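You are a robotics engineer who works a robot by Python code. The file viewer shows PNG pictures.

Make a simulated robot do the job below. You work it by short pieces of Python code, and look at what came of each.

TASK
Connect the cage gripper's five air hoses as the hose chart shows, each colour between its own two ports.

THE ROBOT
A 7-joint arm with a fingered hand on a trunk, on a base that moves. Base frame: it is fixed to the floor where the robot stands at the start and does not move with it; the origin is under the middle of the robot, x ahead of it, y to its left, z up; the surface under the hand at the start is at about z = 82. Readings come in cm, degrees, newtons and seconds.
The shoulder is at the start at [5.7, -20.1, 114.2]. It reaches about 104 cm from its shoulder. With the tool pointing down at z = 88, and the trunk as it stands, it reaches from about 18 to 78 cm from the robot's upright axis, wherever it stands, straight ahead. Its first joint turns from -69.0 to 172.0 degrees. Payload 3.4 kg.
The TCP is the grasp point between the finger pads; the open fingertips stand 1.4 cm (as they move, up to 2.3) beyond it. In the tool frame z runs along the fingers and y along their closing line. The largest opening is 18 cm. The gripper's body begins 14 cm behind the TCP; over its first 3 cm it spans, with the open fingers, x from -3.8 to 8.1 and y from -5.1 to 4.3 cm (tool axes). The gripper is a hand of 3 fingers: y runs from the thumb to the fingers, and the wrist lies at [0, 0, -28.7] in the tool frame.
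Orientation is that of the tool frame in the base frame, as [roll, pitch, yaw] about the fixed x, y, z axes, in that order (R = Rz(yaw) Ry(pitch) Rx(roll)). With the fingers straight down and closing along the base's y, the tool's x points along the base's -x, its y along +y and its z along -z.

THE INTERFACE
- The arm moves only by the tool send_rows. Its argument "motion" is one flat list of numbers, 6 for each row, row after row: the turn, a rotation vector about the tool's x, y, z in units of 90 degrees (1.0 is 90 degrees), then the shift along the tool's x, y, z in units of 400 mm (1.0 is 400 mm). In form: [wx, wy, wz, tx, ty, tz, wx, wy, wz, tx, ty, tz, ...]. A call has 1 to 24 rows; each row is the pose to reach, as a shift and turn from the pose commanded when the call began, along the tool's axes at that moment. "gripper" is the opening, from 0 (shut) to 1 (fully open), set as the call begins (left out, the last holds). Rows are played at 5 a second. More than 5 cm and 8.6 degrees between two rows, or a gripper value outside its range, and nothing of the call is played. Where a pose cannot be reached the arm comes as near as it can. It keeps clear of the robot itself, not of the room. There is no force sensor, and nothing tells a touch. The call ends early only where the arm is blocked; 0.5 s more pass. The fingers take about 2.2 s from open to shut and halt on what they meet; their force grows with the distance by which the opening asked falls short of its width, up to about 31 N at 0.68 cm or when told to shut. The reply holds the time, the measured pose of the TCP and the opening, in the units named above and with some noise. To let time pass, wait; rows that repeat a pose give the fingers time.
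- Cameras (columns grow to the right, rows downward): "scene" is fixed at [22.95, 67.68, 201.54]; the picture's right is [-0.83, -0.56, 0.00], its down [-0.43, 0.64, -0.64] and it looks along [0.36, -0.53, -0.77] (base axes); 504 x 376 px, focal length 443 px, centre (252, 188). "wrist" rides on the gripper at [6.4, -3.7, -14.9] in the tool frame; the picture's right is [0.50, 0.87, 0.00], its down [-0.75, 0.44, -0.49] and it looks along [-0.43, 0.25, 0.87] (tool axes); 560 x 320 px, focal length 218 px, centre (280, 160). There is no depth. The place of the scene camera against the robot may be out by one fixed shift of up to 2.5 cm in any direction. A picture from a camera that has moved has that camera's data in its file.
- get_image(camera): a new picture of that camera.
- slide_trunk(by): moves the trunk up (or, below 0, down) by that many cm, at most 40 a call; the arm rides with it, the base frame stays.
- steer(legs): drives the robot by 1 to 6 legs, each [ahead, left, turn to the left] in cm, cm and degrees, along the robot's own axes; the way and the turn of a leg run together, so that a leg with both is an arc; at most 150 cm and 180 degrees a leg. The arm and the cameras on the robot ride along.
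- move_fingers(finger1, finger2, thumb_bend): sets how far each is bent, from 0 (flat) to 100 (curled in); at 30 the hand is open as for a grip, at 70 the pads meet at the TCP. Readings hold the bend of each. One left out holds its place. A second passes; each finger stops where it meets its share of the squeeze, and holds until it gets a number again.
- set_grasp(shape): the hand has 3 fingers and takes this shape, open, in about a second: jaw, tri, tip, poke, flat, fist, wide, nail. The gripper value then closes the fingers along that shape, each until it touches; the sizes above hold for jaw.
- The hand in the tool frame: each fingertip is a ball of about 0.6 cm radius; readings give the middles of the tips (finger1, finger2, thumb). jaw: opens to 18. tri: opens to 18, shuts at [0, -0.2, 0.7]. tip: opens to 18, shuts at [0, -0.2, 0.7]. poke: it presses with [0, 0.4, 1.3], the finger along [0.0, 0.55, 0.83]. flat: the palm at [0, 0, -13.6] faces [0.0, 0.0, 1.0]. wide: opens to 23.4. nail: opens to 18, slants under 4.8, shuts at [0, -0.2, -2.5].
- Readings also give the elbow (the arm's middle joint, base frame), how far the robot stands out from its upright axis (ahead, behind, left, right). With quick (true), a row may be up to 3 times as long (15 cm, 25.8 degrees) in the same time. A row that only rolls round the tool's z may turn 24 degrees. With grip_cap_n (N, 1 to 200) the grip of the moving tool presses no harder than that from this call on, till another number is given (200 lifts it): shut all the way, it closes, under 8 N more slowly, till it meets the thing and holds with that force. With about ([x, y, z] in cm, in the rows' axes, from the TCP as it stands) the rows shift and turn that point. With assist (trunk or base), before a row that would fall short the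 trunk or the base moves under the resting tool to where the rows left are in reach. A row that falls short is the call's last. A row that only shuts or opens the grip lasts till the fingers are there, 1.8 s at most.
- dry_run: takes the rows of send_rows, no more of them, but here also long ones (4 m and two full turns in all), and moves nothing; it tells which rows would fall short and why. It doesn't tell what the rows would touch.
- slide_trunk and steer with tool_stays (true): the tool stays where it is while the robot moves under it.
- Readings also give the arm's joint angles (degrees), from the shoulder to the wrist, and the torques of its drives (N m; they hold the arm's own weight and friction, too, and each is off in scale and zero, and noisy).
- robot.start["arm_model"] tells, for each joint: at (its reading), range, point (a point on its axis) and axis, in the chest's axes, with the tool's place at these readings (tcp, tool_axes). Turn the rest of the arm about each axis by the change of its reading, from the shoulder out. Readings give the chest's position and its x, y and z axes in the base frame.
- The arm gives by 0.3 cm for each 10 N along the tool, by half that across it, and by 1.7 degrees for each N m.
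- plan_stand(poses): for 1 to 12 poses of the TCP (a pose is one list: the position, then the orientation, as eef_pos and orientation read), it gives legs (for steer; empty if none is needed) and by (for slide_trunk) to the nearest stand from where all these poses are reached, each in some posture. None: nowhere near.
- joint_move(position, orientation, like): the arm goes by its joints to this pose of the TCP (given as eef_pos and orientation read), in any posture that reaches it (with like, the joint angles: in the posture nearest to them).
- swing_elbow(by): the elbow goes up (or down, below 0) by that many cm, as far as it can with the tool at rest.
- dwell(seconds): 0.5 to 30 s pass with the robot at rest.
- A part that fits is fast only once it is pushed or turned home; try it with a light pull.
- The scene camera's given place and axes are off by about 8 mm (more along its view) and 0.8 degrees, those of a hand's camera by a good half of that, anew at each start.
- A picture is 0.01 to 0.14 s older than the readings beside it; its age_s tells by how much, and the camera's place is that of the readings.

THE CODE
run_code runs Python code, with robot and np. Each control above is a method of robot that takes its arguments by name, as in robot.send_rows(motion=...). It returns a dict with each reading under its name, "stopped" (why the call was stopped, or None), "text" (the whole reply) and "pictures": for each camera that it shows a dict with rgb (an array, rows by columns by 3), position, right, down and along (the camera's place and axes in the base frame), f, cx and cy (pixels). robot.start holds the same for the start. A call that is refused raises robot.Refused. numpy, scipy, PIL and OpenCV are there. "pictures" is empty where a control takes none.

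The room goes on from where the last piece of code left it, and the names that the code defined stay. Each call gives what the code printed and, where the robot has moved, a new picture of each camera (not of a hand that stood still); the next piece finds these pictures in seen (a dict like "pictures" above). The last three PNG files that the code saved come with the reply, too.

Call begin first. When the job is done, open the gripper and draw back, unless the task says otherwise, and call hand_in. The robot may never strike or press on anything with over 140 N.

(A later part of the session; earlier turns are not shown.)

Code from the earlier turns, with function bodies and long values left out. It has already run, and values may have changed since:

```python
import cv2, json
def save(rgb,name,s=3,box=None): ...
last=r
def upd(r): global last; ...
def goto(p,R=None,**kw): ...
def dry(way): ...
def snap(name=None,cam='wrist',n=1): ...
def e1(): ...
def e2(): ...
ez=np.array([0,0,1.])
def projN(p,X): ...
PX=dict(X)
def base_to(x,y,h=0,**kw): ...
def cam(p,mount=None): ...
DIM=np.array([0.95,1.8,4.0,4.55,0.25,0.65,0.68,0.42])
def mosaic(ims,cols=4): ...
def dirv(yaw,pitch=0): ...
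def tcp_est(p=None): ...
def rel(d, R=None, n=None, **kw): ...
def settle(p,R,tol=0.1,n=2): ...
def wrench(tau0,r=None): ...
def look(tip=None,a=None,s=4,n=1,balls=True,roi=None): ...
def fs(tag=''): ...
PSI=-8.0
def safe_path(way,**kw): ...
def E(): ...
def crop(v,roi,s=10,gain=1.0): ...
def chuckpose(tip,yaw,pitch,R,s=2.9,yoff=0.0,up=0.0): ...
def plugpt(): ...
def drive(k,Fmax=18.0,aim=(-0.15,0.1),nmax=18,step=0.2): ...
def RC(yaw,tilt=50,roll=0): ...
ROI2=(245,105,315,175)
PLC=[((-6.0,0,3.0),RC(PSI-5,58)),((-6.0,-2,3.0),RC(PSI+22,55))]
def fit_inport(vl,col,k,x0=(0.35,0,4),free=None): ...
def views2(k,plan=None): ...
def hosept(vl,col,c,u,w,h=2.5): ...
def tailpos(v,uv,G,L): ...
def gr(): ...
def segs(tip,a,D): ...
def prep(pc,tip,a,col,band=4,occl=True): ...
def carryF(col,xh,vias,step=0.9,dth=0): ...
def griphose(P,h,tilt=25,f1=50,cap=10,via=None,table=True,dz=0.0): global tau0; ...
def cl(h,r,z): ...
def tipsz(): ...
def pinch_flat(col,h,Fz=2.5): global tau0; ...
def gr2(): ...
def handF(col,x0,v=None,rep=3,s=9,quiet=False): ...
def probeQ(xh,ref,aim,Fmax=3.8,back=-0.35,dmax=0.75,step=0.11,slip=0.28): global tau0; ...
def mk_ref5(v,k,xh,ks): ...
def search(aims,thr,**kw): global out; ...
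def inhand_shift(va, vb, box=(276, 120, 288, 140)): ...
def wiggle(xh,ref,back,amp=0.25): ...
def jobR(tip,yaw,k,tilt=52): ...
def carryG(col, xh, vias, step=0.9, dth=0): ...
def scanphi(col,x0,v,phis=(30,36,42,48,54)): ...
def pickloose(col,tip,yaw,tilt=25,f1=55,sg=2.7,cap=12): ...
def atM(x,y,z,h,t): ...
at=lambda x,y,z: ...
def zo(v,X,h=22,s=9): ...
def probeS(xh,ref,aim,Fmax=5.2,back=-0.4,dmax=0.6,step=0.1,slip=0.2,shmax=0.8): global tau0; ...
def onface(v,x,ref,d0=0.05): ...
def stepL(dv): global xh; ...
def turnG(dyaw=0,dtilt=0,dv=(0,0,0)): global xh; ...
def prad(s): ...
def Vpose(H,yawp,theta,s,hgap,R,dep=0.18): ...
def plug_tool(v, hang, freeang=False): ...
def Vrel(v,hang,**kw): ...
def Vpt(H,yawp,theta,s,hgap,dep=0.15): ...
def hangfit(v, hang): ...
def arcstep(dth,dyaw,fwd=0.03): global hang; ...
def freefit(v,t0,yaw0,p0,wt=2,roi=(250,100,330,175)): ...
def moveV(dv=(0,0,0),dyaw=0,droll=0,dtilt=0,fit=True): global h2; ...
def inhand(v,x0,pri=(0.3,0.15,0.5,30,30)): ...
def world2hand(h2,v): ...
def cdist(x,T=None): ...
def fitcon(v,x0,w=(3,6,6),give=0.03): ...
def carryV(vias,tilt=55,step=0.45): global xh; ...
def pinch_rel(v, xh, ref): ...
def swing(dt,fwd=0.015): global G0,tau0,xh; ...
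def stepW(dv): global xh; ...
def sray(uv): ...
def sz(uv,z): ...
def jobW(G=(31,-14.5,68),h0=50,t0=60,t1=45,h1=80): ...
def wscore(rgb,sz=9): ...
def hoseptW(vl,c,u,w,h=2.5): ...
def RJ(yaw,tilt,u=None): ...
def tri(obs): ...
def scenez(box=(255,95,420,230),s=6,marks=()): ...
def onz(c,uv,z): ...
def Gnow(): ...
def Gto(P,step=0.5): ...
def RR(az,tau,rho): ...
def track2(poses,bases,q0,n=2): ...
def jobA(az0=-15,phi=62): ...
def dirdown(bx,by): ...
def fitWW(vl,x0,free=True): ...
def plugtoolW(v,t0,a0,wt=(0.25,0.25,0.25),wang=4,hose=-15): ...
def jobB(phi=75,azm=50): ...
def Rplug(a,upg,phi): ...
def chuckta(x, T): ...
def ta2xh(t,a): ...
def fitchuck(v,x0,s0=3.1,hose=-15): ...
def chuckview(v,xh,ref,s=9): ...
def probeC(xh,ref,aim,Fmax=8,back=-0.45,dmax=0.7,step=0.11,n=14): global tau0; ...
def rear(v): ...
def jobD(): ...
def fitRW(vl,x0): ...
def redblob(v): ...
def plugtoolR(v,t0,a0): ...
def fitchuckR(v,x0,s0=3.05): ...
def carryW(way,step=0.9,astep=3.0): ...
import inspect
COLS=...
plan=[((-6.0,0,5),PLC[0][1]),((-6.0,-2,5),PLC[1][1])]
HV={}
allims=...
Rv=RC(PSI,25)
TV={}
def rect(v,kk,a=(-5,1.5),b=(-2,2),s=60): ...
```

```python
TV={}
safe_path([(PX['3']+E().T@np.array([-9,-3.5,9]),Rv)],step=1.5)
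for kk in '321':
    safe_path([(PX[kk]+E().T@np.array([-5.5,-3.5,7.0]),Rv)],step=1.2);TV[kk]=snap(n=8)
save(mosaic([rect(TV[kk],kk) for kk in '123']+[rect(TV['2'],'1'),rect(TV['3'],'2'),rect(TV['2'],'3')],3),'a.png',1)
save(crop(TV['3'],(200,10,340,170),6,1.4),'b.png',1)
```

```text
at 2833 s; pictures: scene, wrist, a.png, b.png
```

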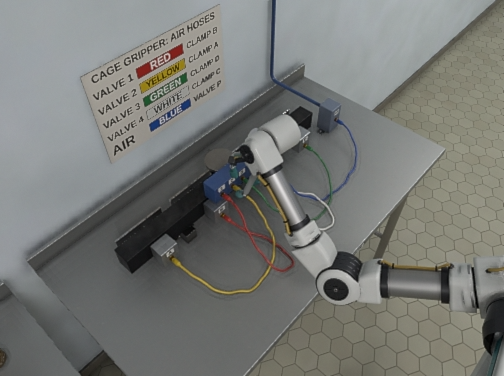

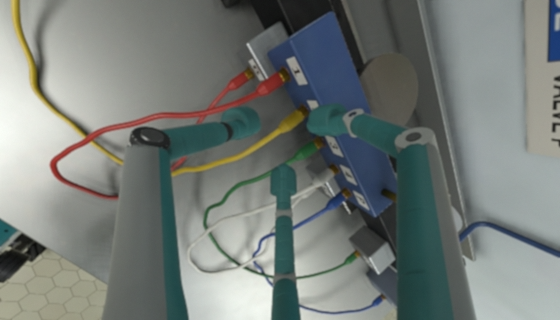

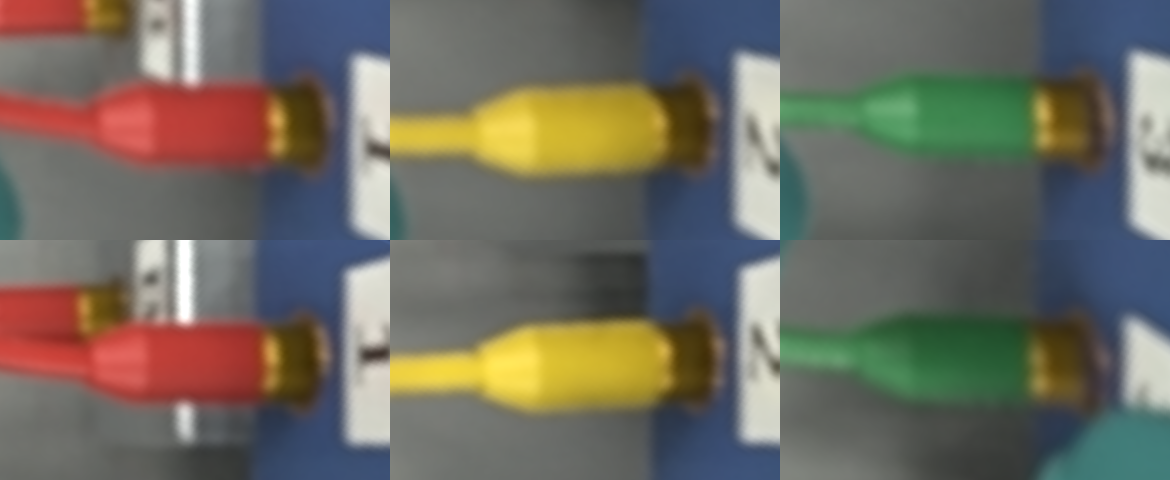

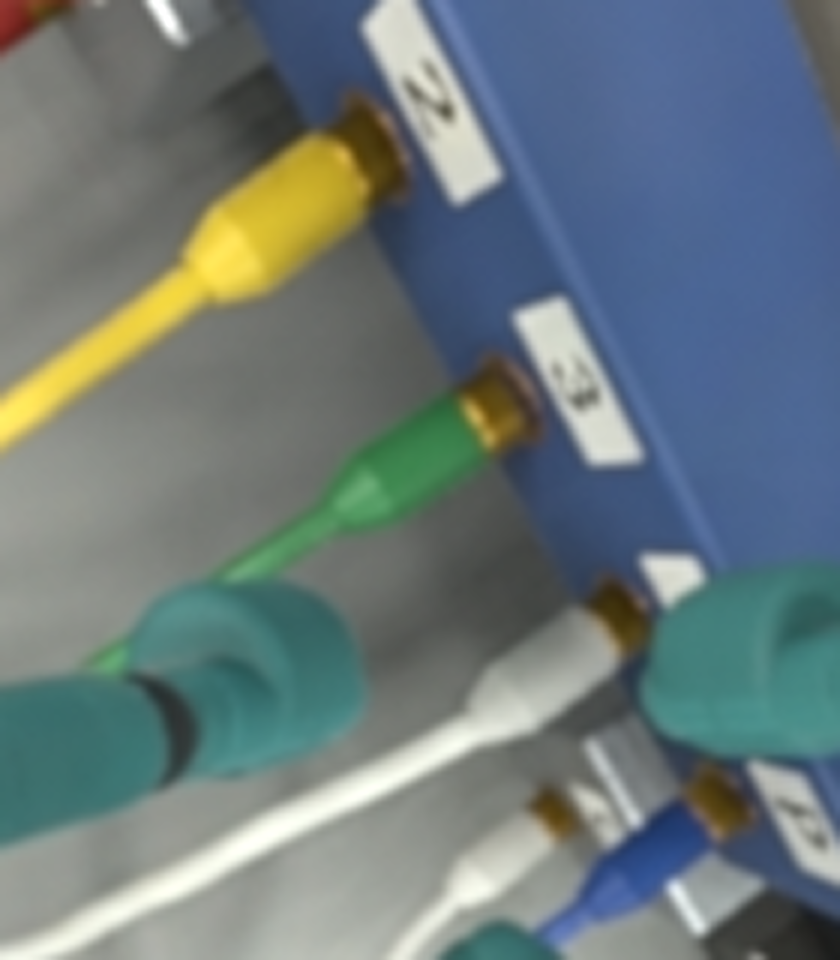

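```python
plans=[((-7.5,-4.0,5.0),RC(PSI,65)),((-7.5,-1.0,5.5),RC(PSI-45,62)),((-8,-6.0,5.5),RC(PSI+30,55))]
print(dry([(PX['3']+E().T@np.array(dp),R) for dp,R in plans]))
safe_path([(PX['2']+E().T@np.array([-9,-3,9]),RC(PSI,45))],step=1.5)
GV=[]
for dp,R in plans:
    safe_path([(PX['3']+E().T@np.array(dp),R)],step=1.2,astep=5);GV.append(snap(n=8))
out=[]
for g in GV:
    u=projN(cam(g),PX['3'][None]-2*e1())[0];print(u)
    x0=int(np.clip(u[0]-60,0,440));y0=int(np.clip(u[1]-70,0,160));out.append(crop(g,(x0,y0,x0+120,y0+160),4,1.4))
save(mosaic(out,3),'a.png',1)
```

```text
every row is in reach
fingertips at the last pose, as now bent (base frame): [[70.0, -10.1, 102.8], [68.6, -13.2, 99.4], [66.8, -8.7, 99.4]]
[245.05  91.51]
[228.58  96.54]
[275.22  93.6 ]
at 2842 s; pictures: scene, wrist, a.png
```

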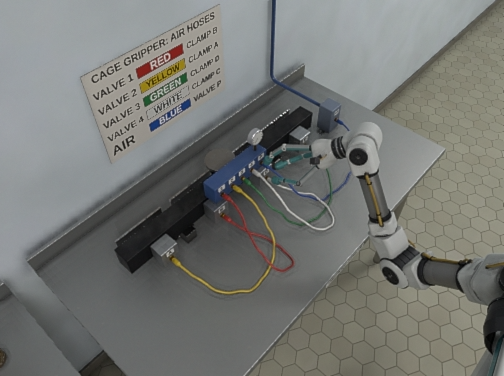

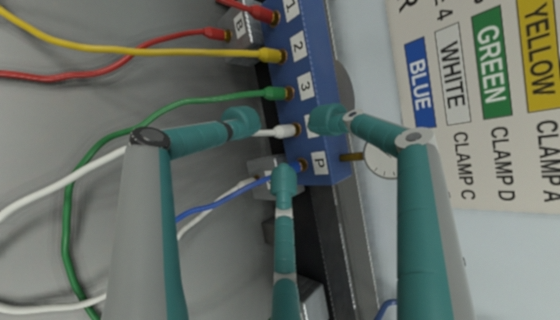

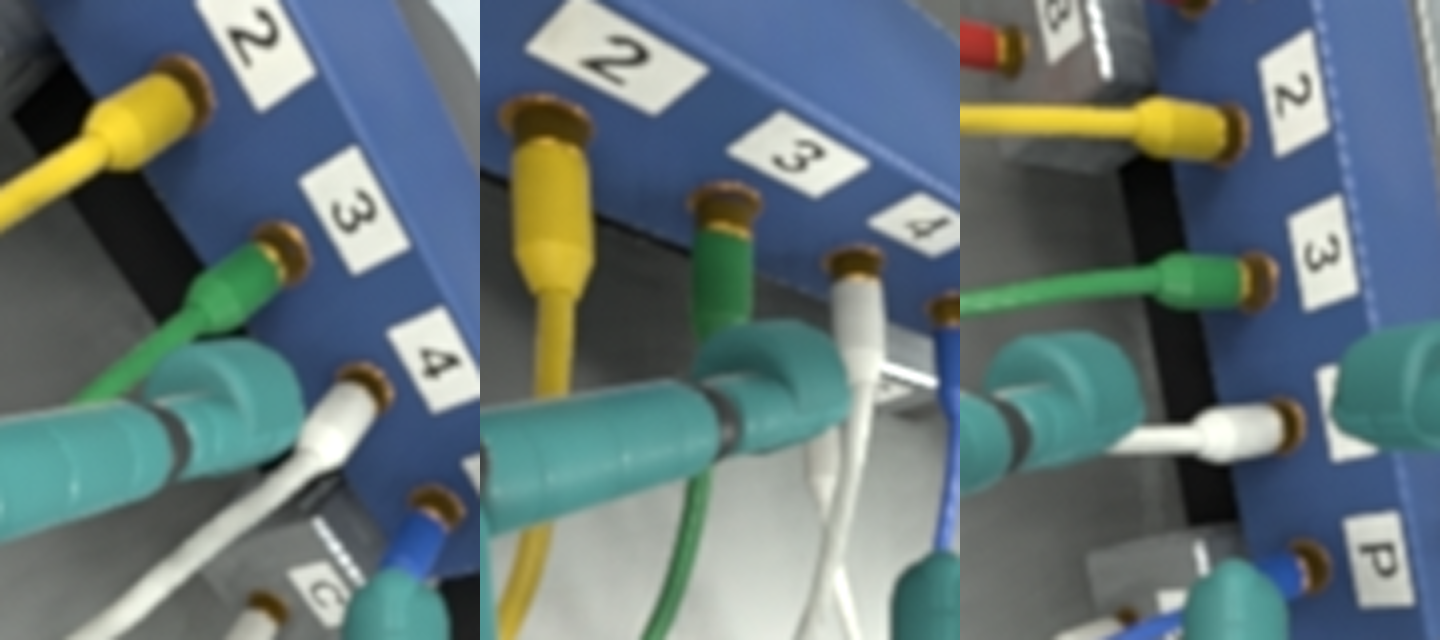

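```python
allims=[];FIT={}
for kk in '234':
    vl=[TV['3'],GV[0],GV[2]]+([TV['2']] if kk!='4' else [])
    print(kk,end=' ')
    x1,ims=fit_inport(vl,COLS[kk],kk,(0.9,0,2));FIT[kk]=x1;allims+=[cv2.resize(i,(300,300)) for i in ims]
save(mosaic(allims,4),'a.png',1)
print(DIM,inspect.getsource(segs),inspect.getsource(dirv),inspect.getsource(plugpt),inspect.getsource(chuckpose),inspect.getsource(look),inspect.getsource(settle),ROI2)
```

```text
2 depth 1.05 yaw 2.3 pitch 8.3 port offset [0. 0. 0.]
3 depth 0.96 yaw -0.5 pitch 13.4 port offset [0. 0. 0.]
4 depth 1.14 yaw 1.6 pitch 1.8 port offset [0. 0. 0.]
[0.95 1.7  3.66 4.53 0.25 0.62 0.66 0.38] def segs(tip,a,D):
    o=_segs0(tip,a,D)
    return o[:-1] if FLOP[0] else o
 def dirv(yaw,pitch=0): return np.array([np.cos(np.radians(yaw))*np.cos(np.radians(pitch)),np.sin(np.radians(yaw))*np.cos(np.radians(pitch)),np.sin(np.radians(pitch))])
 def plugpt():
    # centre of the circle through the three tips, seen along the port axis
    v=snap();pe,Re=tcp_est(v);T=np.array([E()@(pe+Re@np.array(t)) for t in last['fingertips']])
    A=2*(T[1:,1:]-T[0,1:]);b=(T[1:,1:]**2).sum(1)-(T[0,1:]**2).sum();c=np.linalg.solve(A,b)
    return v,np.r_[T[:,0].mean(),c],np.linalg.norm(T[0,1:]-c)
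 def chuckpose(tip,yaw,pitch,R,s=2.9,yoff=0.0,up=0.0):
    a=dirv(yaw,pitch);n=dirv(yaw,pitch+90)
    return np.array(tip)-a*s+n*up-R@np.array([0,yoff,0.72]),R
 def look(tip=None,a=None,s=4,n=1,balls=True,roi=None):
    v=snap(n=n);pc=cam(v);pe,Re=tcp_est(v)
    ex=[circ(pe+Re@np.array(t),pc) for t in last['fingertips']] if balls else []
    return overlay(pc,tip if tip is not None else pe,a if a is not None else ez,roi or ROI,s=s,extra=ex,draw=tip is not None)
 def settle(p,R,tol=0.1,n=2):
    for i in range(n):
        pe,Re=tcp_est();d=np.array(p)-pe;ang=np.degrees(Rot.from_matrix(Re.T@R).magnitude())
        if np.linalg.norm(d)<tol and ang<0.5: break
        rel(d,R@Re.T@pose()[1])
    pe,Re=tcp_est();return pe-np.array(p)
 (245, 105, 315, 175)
at 2842 s; pictures: a.png
```

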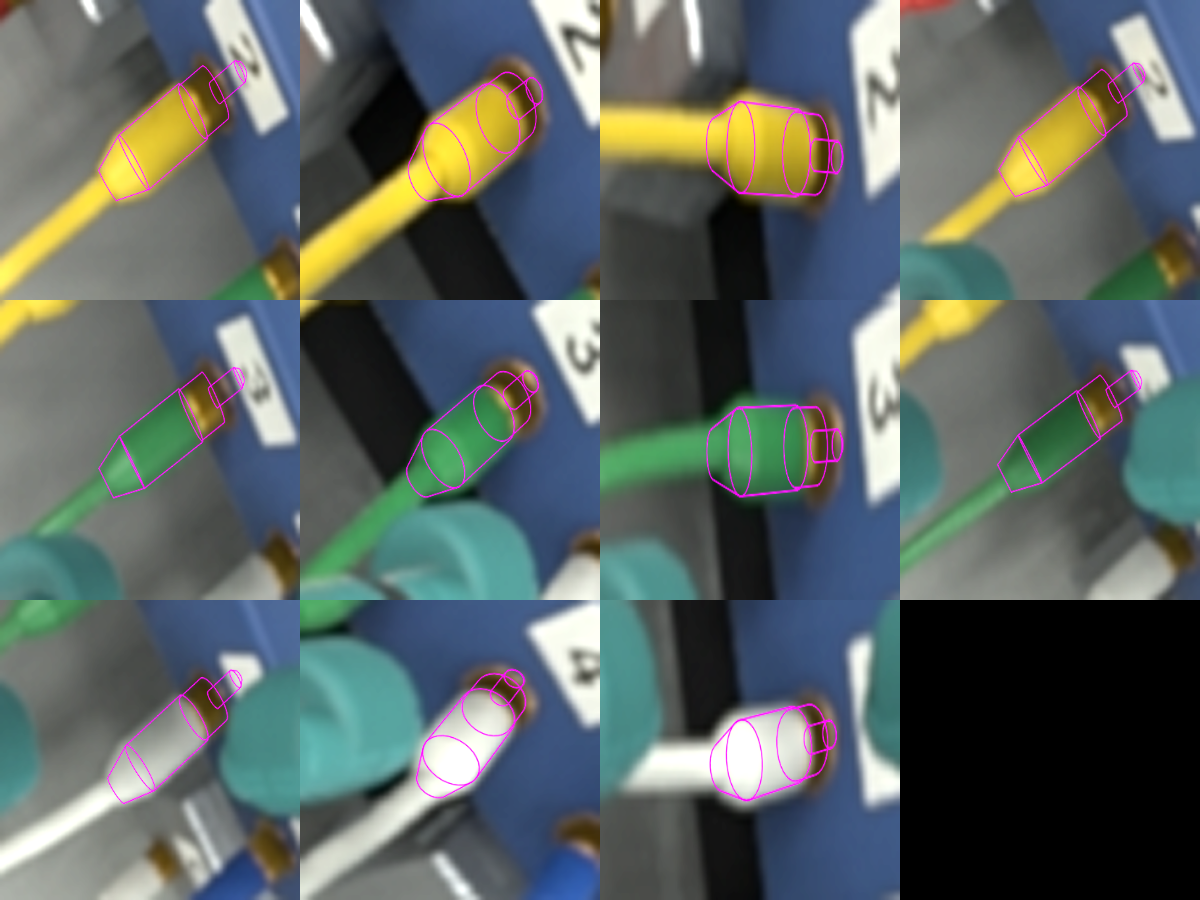

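```python
k='3';col='green';hang=FIT['3'].copy();print(hang)
R=RC(PSI,68)
p,_=chuckpose(hang[:3],hang[3],hang[4],R,s=3.75,yoff=0,up=3.2)
p2,_=chuckpose(hang[:3],hang[3],hang[4],R,s=3.75,yoff=0,up=0)
print(dry([(PX['3']+E().T@np.array([-5.5,0,6]),R),(p,R),(p2,R),(p2+1.0*e1()+[0,0,1],R)]))
safe_path([(PX['3']+E().T@np.array([-5.5,0,6]),R)],step=1.2,astep=5)
upd(robot.send_rows(motion=[0]*6,gripper=0.17))
safe_path([(p+[-1,0,0.5],R),(p,R)],step=1.0,astep=5);print(settle(p,R,n=1))
save(np.clip(look(hang[:3],dirv(*hang[3:5]),s=6,n=4,roi=(220,90,330,200))*1.3,0,255).astype(np.uint8),'a.png',1);print(last['joint angles'])
```

```text
[77.73 -6.29 95.66 -8.55 13.36]
every row is in reach
fingertips at the last pose, as now bent (base frame): [[76.1, -6.0, 98.3], [74.2, -8.1, 94.5], [74.9, -3.4, 94.4]]
[ 0.08 -0.05 -0.23]
[29.0, -5.5, 1.9, 108.4, -12.9, -65.1, 63.7]
at 2847 s; pictures: scene, wrist, a.png
```

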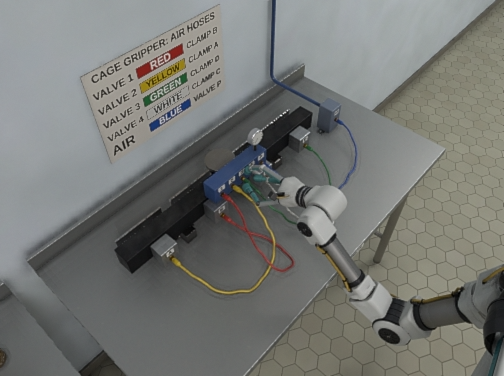

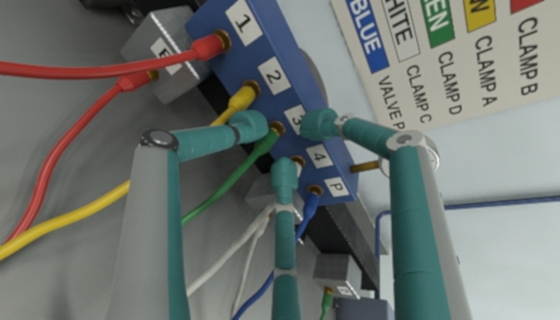

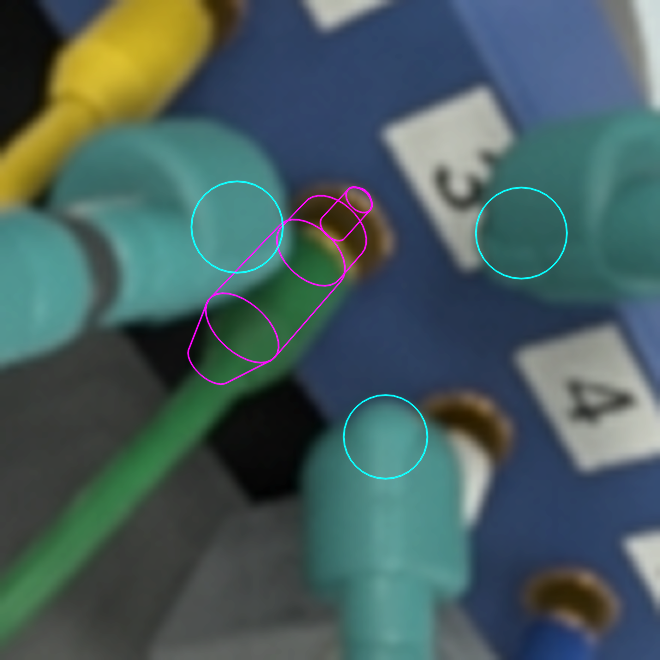

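```python
hang=FIT['3'].copy();hang[:3]+=-0.13*e2()+0.04*ez;hang[3]+=2;hang[4]=12
ims=[look(hang[:3],dirv(*hang[3:5]),s=5,roi=(235,95,320,180))]
tau0=last['joint torques']
p,_=chuckpose(hang[:3],hang[3],hang[4],R,s=3.75,yoff=0,up=1.2);goto(p,R,step=0.7);settle(p,R,n=1);print((E()@wrench(tau0)).round(1))
ims.append(look(hang[:3],dirv(*hang[3:5]),s=5,roi=(235,95,320,180)))
p,_=chuckpose(hang[:3],hang[3],hang[4],R,s=3.75,yoff=-0.08,up=0);goto(p,R,step=0.5);print(settle(p,R,tol=0.07,n=3));print((E()@wrench(tau0)).round(1),last['fingertips'])
ims.append(look(hang[:3],dirv(*hang[3:5]),s=5,n=4,roi=(235,95,320,180)))
save(mosaic([np.clip(i*1.3,0,255).astype(np.uint8) for i in ims],3),'a.png',1)
```

```text
[ 0.5 -0.9 -0.3]
[ 0.   -0.02 -0.1 ]
[5.9 0.5 1.6] [[1.85, 1.08, 0.7], [-1.94, 1.1, 0.72], [0.0, -2.16, 0.71]]
at 2853 s; pictures: scene, wrist, a.png
```

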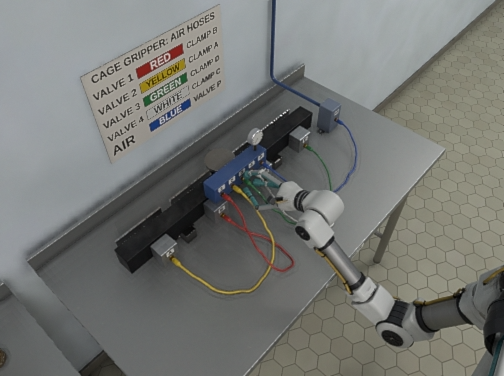

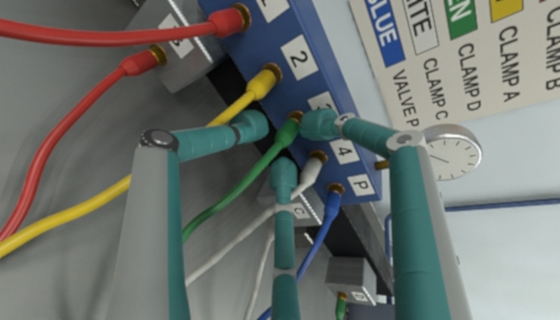

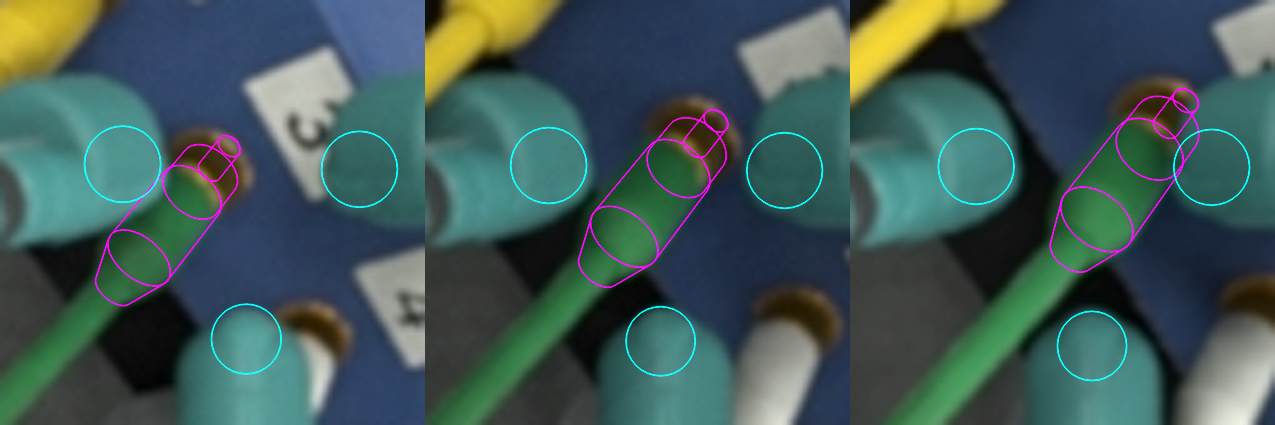

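```python
rel(0.05*e1());snap();taus=[]
for i in range(3): upd(robot.dwell(seconds=0.5));taus.append(last['joint torques'])
tau0=np.mean(taus,0)
upd(robot.send_rows(motion=[0]*18,gripper=0.035,grip_cap_n=10));upd(robot.dwell(seconds=1.0));fs()
ims=drive(k,Fmax=24,aim=(-0.15,0.05),nmax=14,step=0.14)
save(mosaic(ims,7),'a.png',1)
```

```text
[73.47, -6.17, 95.24] [66.0, 70.0, 67.0] [[1.17, 0.78, 0.69], [-0.66, 0.36, 0.53], [-0.01, -1.25, 0.58]] 1.49 F [ 0.9  -0.51 -0.04]
centre [-2.74 -0.1  -0.25] r 1.11 F [ 1.  -0.4 -0. ] [ 1.17  0.78  0.69 -0.66  0.36  0.53 -0.01 -1.25  0.58]
centre [-2.78 -0.01  0.12] r 1.09 F [ 2.1 -0.4 -3. ] [ 1.17  0.78  0.69 -0.53  0.25  0.52 -0.01 -1.25  0.58]
centre [-2.73 -0.08  0.09] r 1.08 F [-5.5  0.4 -2.2] [ 1.09  0.79  0.71 -0.53  0.25  0.52 -0.01 -1.25  0.58]
centre [-2.74 -0.05 -0.01] r 1.06 F [-6.8 -0.4 -2. ] [ 1.11  0.7   0.62 -0.53  0.25  0.52 -0.01 -1.25  0.58]
centre [-2.71 -0.04  0.02] r 1.06 F [-11.    0.7  -1.8] [ 1.11  0.7   0.62 -0.53  0.25  0.52 -0.01 -1.25  0.58]
centre [-2.68 -0.14  0.02] r 1.07 F [-13.6   1.2  -1.6] [ 1.11  0.7   0.62 -0.66  0.11  0.51 -0.01 -1.25  0.58]
centre [-2.55 -0.15  0.01] r 1.07 F [-15.3   0.8  -1.7] [ 1.11  0.7   0.62 -0.66  0.11  0.51 -0.01 -1.25  0.58]
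centre [-2.51  0.02  0.11] r 1.17 F [-18.2   1.6  -1.4] [ 1.12  0.81  0.58 -0.66  0.11  0.51 -0.03 -1.37  0.56]
centre [-2.48 -0.02  0.1 ] r 1.17 F [-19.6   1.5  -1.4] [ 1.12  0.81  0.58 -0.69  0.16  0.49 -0.03 -1.37  0.56]
centre [-2.35 -0.19  0.01] r 1.07 F [-21.    2.9  -0.4] [ 1.01  0.63  0.67 -0.69  0.16  0.49 -0.03 -1.37  0.56]
centre [-2.26 -0.12 -0.02] r 1.07 F [-20.4   2.9  -1. ] [ 1.01  0.63  0.67 -0.69  0.16  0.49 -0.03 -1.37  0.56]
centre [-2.14 -0.13  0.18] r 1.12 F [-21.5   2.4  -0.9] [ 1.06  0.64  0.54 -0.72  0.02  0.49  0.05 -1.4   0.74]
centre [-1.46 -0.4  -0.19] r 0.89 F [-6.2 -1.6 -5.6] [ 0.08  0.5   0.35 -0.36 -0.28  0.35  0.05 -0.9   0.61]
at 2865 s; pictures: scene, wrist, a.png
```

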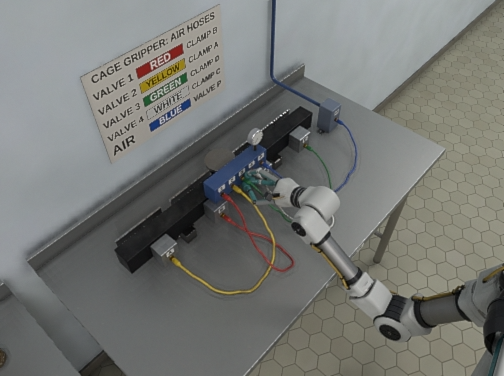

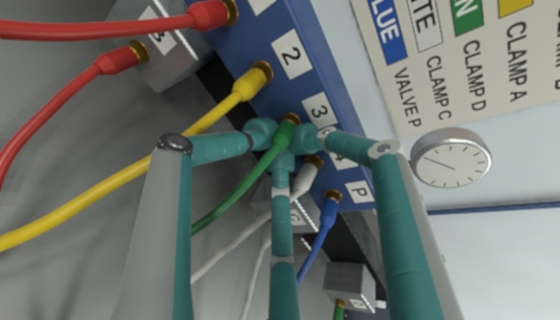

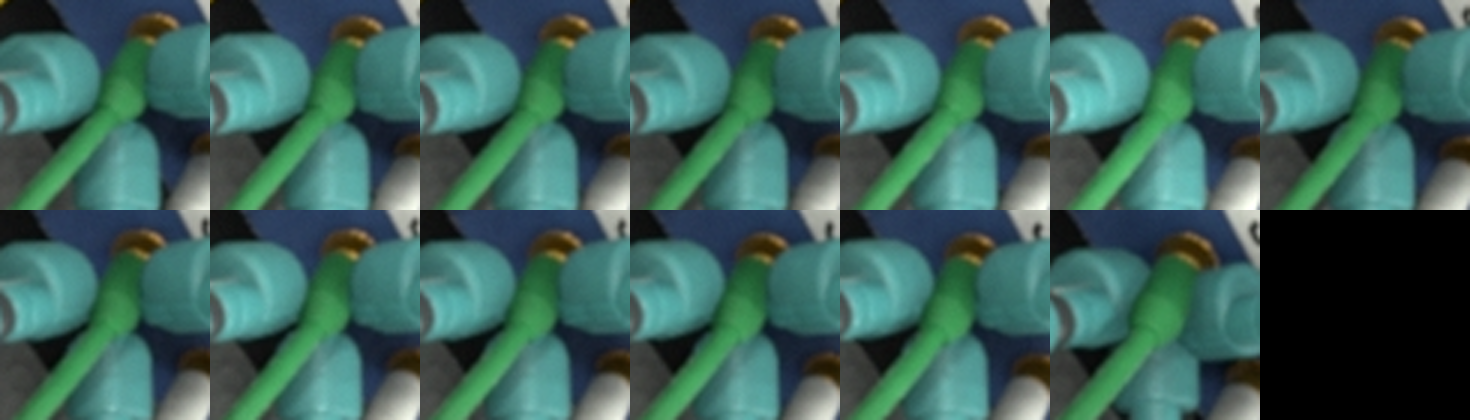

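```python
v=snap(n=4);pe,Re=tcp_est(v)
for t in last['fingertips']: print(E()@(pe+Re@np.array(t)-PX['3']))
print(last['grip_width'],last['bend'],(E()@wrench(tau0)).round(1))
save(np.clip(look(PX['3']-0.15*e2()+1.0*e1(),e1(),s=9,n=4,roi=(240,95,330,185))*1.3,0,255).astype(np.uint8),'a.png',1)
```

```text
[-1.36 -1.29 -0.25]
[-1.65 -0.83 -0.96]
[-1.38 -0.09 -1.02]
1.1 [71.0, 72.0, 67.0] [-6.2 -1.6 -5.6]
at 2865 s; pictures: a.png
```

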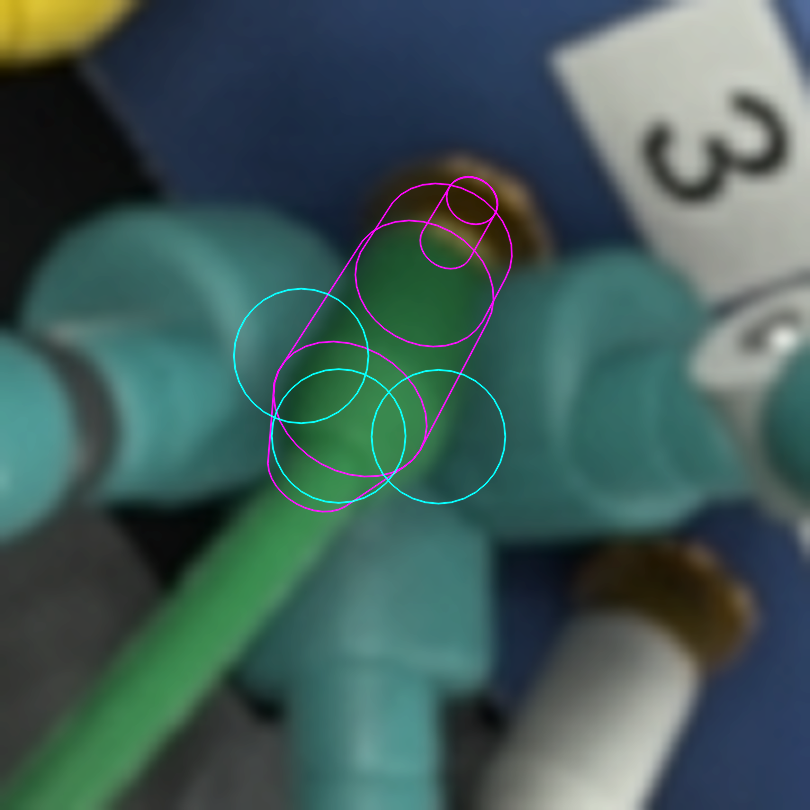

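```python
def tipsrel(kk):
    v=snap();pe,Re=tcp_est(v);return np.array([E()@(pe+Re@np.array(t)-PX[kk]) for t in last['fingertips']]),E()@(pe-PX[kk])
rel(E().T@np.array([-0.5,-0.3,-0.3]),step=0.3);print(tipsrel('3'),(E()@wrench(tau0)).round(1))
upd(robot.send_rows(motion=[0]*12,gripper=0.17));print(tipsrel('3'),(E()@wrench(tau0)).round(1))
save(np.clip(look(PX['3']-0.15*e2()+1.0*e1(),e1(),s=8,n=4,roi=(240,85,330,185))*1.3,0,255).astype(np.uint8),'a.png',1)
```

```text
(array([[-1.45, -1.44, -0.03],
       [-1.79, -1.21, -0.66],
       [-1.83, -0.22, -1.05]]), array([-2.26, -1.13, -0.32])) [ 2.7  2.  -1.5]
(array([[-0.86, -1.04,  1.47],
       [-2.03, -3.23, -1.81],
       [-2.04,  0.74, -1.59]]), array([-2.28, -1.05, -0.34])) [ 2.   2.7 -1. ]
at 2868 s; pictures: scene, wrist, a.png
```

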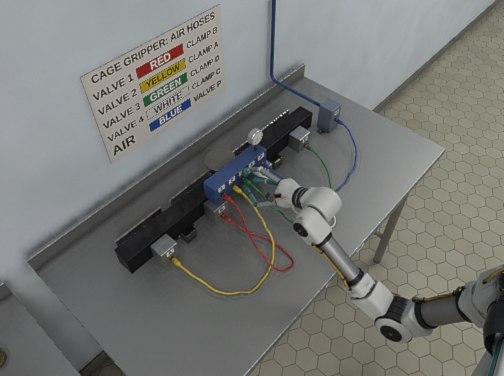

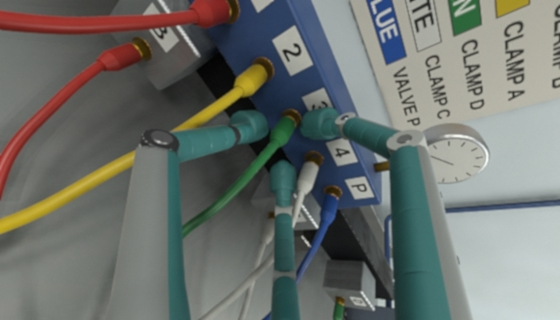

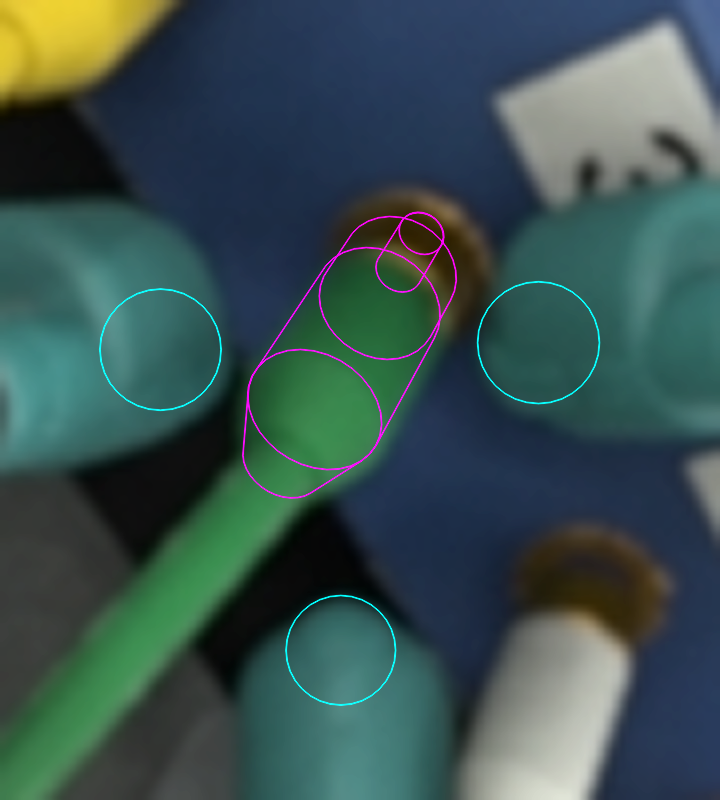

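```python
ims=[]
for dd in [(-0.5,0.9,0.3),(-0.4,0.0,0.9),(-0.4,0,1.2),(-0.5,0,2.0),(-1,0,2.0)]:
    rel(E().T@np.array(dd),step=0.5);v=snap(n=3);F=E()@wrench(tau0);print(F.round(1));ims.append(crop(v,(190,70,360,300),2,1.3))
    if F[2]<-6: break
save(mosaic(ims,5),'a.png',1)
```

```text
[ 1.7 -0.4 -2.4]
[ 1.4 -0.2 -2.8]
[ 1.2 -0.6 -1.7]
[-1.8 -0.8 -1.9]
[-1.9 -1.1 -2. ]
at 2874 s; pictures: scene, wrist, a.png
```

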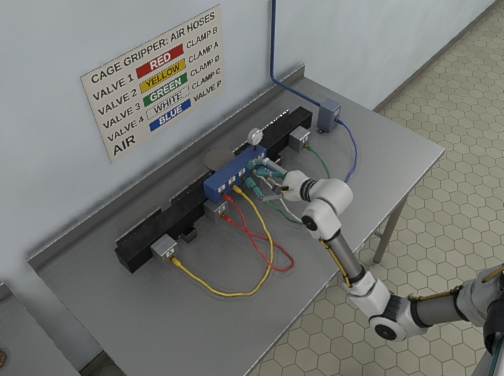

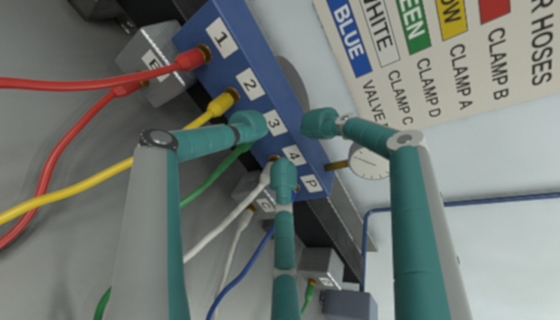

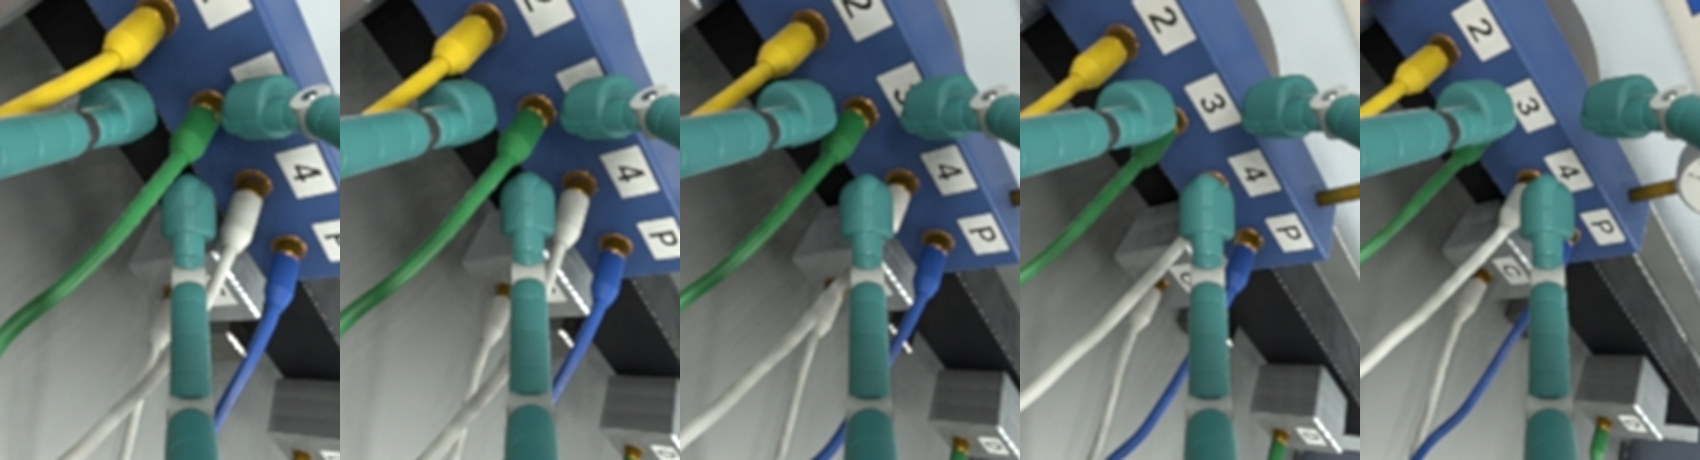

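```python
upd(robot.send_rows(motion=[0]*6,gripper=0.24))
safe_path([(PX['3']+E().T@np.array([-8,0,9]),RC(PSI,45))],step=1.5)
TV2={}
for kk in 'P4321':
    safe_path([(PX[kk]+E().T@np.array([-6.0,-3.5,7.0]),Rv)],step=1.2);TV2[kk]=snap(n=8)
save(mosaic([rect(TV2[kk],kk) for kk in '1234P']+[rect(TV['3'],'3')],3),'a.png',1)
```

```text
at 2884 s; pictures: scene, wrist, a.png
```

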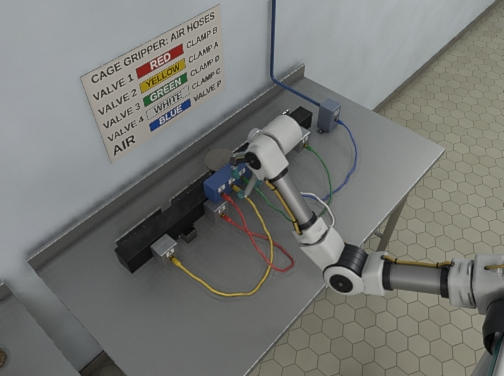

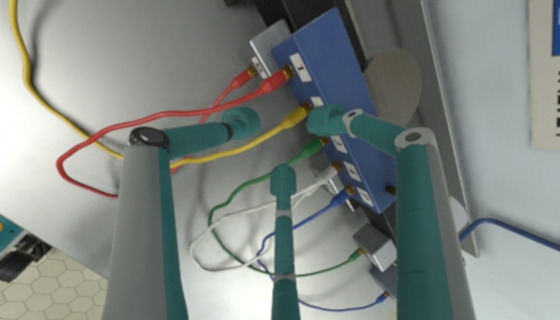

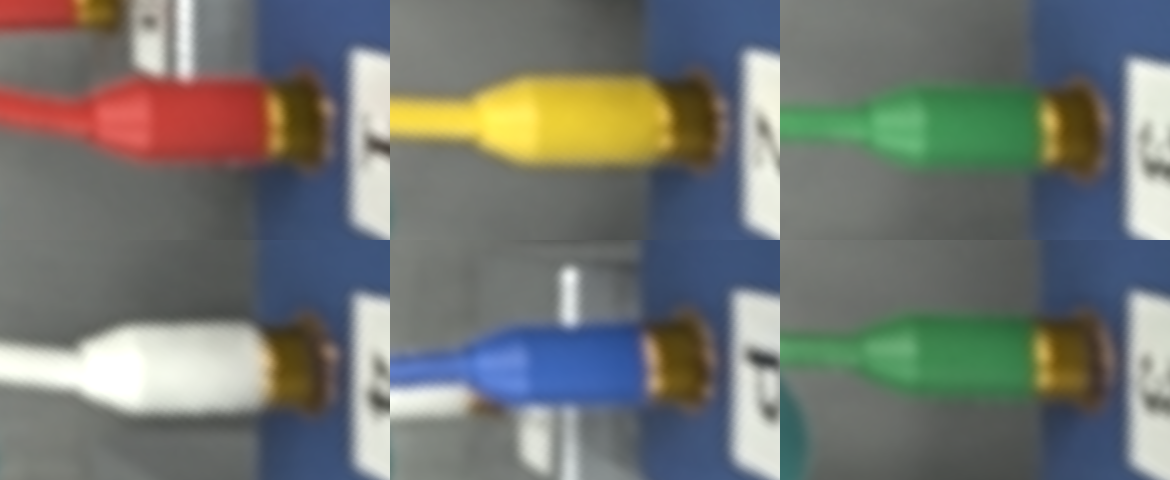

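```python
safe_path([(PX['1']+E().T@np.array([-9,-3.5,9]),RC(PSI,45))],step=1.5)
FV={}
for kk in '1234P':
    safe_path([(PX[kk]+E().T@np.array([-7.5,-4.5,5.5]),RC(PSI,62))],step=1.2);FV[kk]=snap(n=8)
allims=[]
for kk in '1234P':
    print(kk,end=' ')
    x1,ims=fit_inport([TV2[kk],FV[kk]],COLS[kk],kk,(1.0,0,2));FIT[kk]=x1
    u=projN(cam(FV[kk]),PX[kk][None]-1.5*e1())[0];x0=int(u[0]-25);y0=int(u[1]-25)
    allims.append(crop(FV[kk],(x0,y0,x0+50,y0+50),6,1.4))
save(mosaic(allims,5),'a.png',1)
```

```text
1 depth 1.14 yaw 1.5 pitch 8.9 port offset [0. 0. 0.]
2 depth 1.07 yaw 1.9 pitch 15.0 port offset [0. 0. 0.]
3 depth 1.20 yaw 1.8 pitch 21.3 port offset [0. 0. 0.]
4 depth 1.16 yaw 4.4 pitch 13.8 port offset [0. 0. 0.]
P depth 1.06 yaw 5.2 pitch 15.7 port offset [0. 0. 0.]
at 2892 s; pictures: scene, wrist, a.png
```

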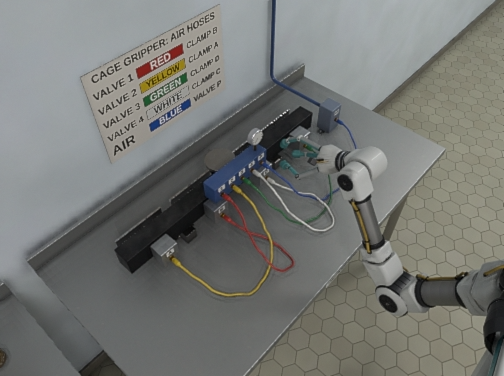

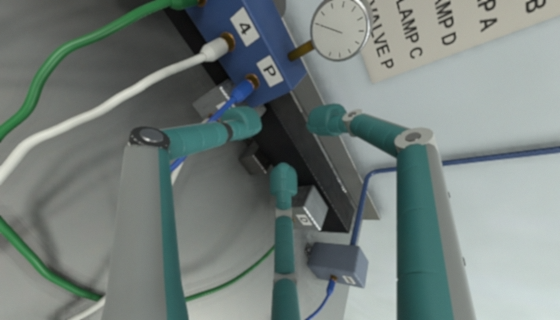

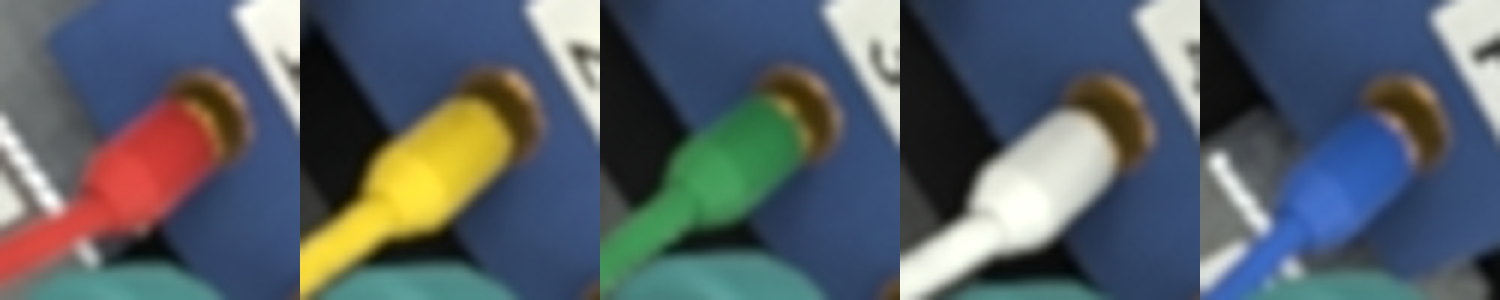

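```python
R35=RC(PSI,35)
pl={'C':((-7,-8,13),R35),'D':((-6,-3.5,8),R35),'AIR':((-7,-3.5,9),R35)}
for kk in pl: print(kk,dry([(PX[kk]+E().T@np.array(pl[kk][0]),pl[kk][1])]))
```

```text
C every row is in reach
fingertips at the last pose, as now bent (base frame): [[69.0, -23.6, 101.5], [65.2, -25.5, 99.1], [65.9, -20.8, 99.1]]
D every row is in reach
fingertips at the last pose, as now bent (base frame): [[67.6, -39.9, 96.7], [63.9, -41.8, 94.3], [64.6, -37.1, 94.3]]
AIR every row is in reach
fingertips at the last pose, as now bent (base frame): [[64.2, -58.4, 97.5], [60.5, -60.2, 95.1], [61.1, -55.5, 95.1]]
at 2892 s; pictures: scene, wrist
```

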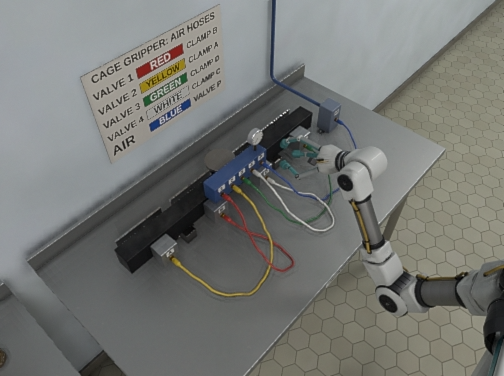

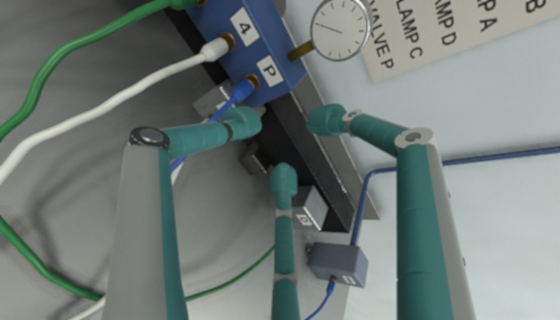

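```python
CV={}
for kk in pl:
    safe_path([(PX[kk]+E().T@np.array(pl[kk][0]),pl[kk][1])],step=1.5,astep=5);CV[kk]=snap(n=8);print(last['elbow'])
out=[]
for kk in pl:
    u=projN(cam(CV[kk]),PX[kk][None]-1.0*e1())[0];x0=int(u[0]-35);y0=int(u[1]-35)
    out.append(crop(CV[kk],(x0,y0,x0+70,y0+70),6,1.3))
save(mosaic(out,3),'b.png',1)
save(mosaic([rect(CV[kk],kk) for kk in pl],3),'a.png',1)
```

```text
[29.3, -7.48, 97.25]
[26.97, -15.87, 99.03]
[25.03, -25.97, 111.29]
at 2900 s; pictures: scene, wrist, b.png, a.png
```

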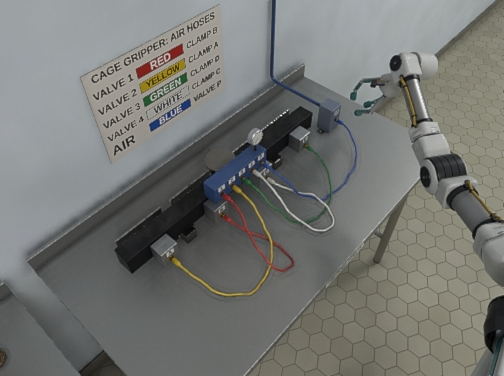

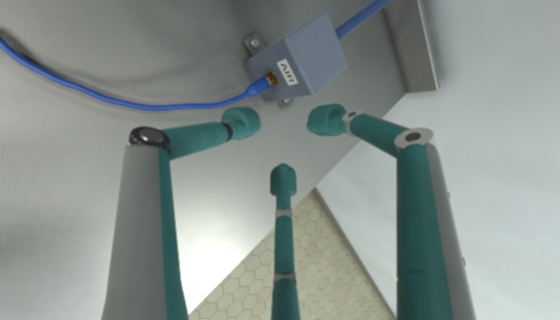

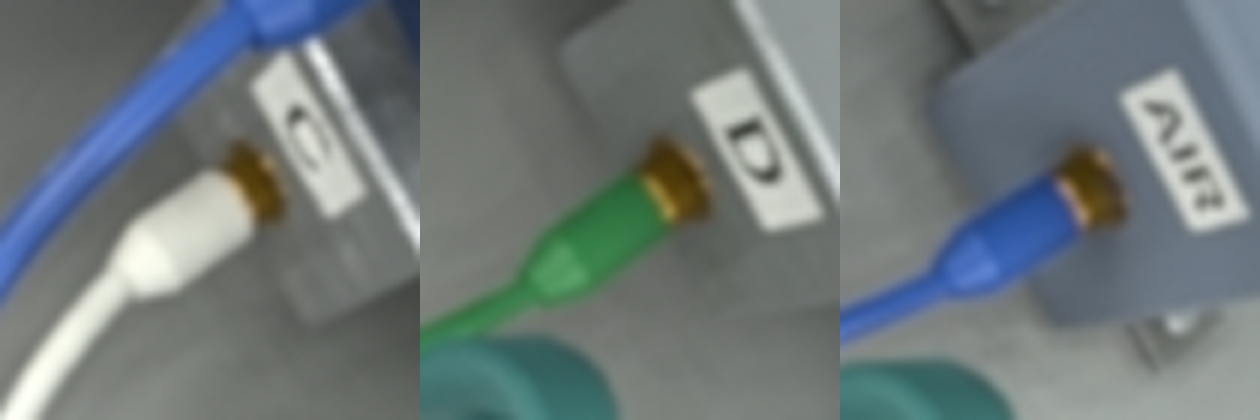

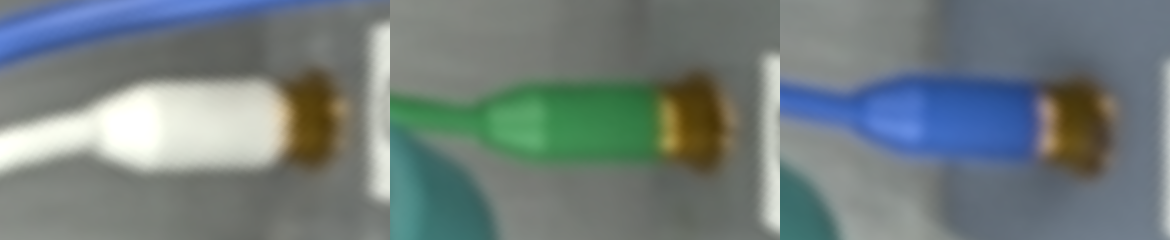

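```python
pa=[((-5.5,-3.5,7),RC(PSI,18)),((-7,-2.0,4.5),RC(PSI-45,55)),((-7.5,-4.0,4.5),RC(PSI,62))]
for dp,R in pa: print(dry([(PX['AIR']+E().T@np.array(dp),R)]))
print(last['robot x, y, heading'],last['stands out'])
```

```text
would fall short: row 1 (row 1: the arm is stretched; short by 1.7 cm and 12.0 degrees; no clear posture reaches the last pose from here; it does with the base 7.1 cm ahead and -7.1 to the left; it does with the tool turned by [-11.0, -28.0, -2.0] degrees about the base axes; with assist the robot looks for a place from which the rows are in reach)
fingertips at the last pose, as now bent (base frame): [[65.6, -58.5, 94.9], [61.3, -60.2, 93.6], [62.0, -55.5, 93.6]]
every row is in reach
fingertips at the last pose, as now bent (base frame): [[62.8, -58.1, 94.1], [59.5, -57.6, 90.6], [63.3, -54.7, 90.7]]
every row is in reach
fingertips at the last pose, as now bent (base frame): [[62.6, -58.6, 94.3], [60.3, -60.6, 90.6], [61.0, -55.9, 90.6]]
[-4.38, 22.54, 1.5] [68.2, 28.1, 26.4, 87.6]
at 2900 s; pictures: scene, wrist
```

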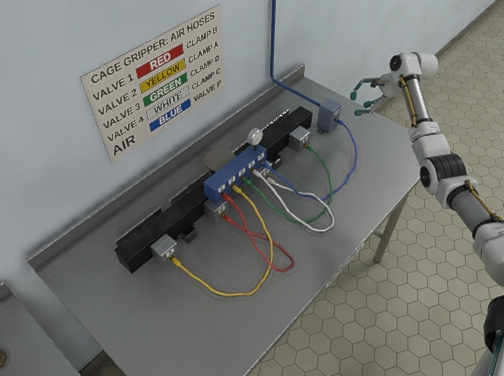

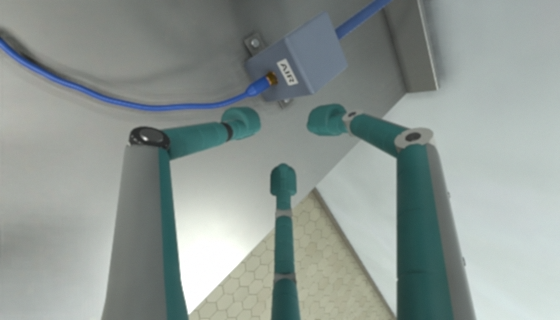

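```python
rel(E().T@np.array([-2,0,4.]),step=1.5)
base_to(-4,2,1.5,tool_stays=True);print(last['robot x, y, heading'],last['eef_pos'],last['elbow'])
AV=[]
for dp,R in pa:
    safe_path([(PX['AIR']+E().T@np.array(dp),R)],step=1.2,astep=5);AV.append(snap(n=8));print(last['elbow'])
out=[]
for g in AV:
    u=projN(cam(g),PX['AIR'][None]-1.0*e1())[0];x0=int(u[0]-35);y0=int(u[1]-35)
    out.append(crop(g,(x0,y0,x0+70,y0+70),7,1.3))
save(mosaic(out,3),'b.png',1)
save(mosaic([rect(AV[0],'AIR'),rect(TV2['1'],'1'),rect(TV2['P'],'P')],1),'a.png',1)
```

```text
[-4.17, 1.98, 0.9] [58.98, -57.72, 100.49] [26.46, -35.46, 97.72]
[29.16, -36.98, 103.28]
[20.93, -25.11, 88.17]
[8.4, -37.74, 87.9]
at 2914 s; pictures: scene, wrist, b.png, a.png
```

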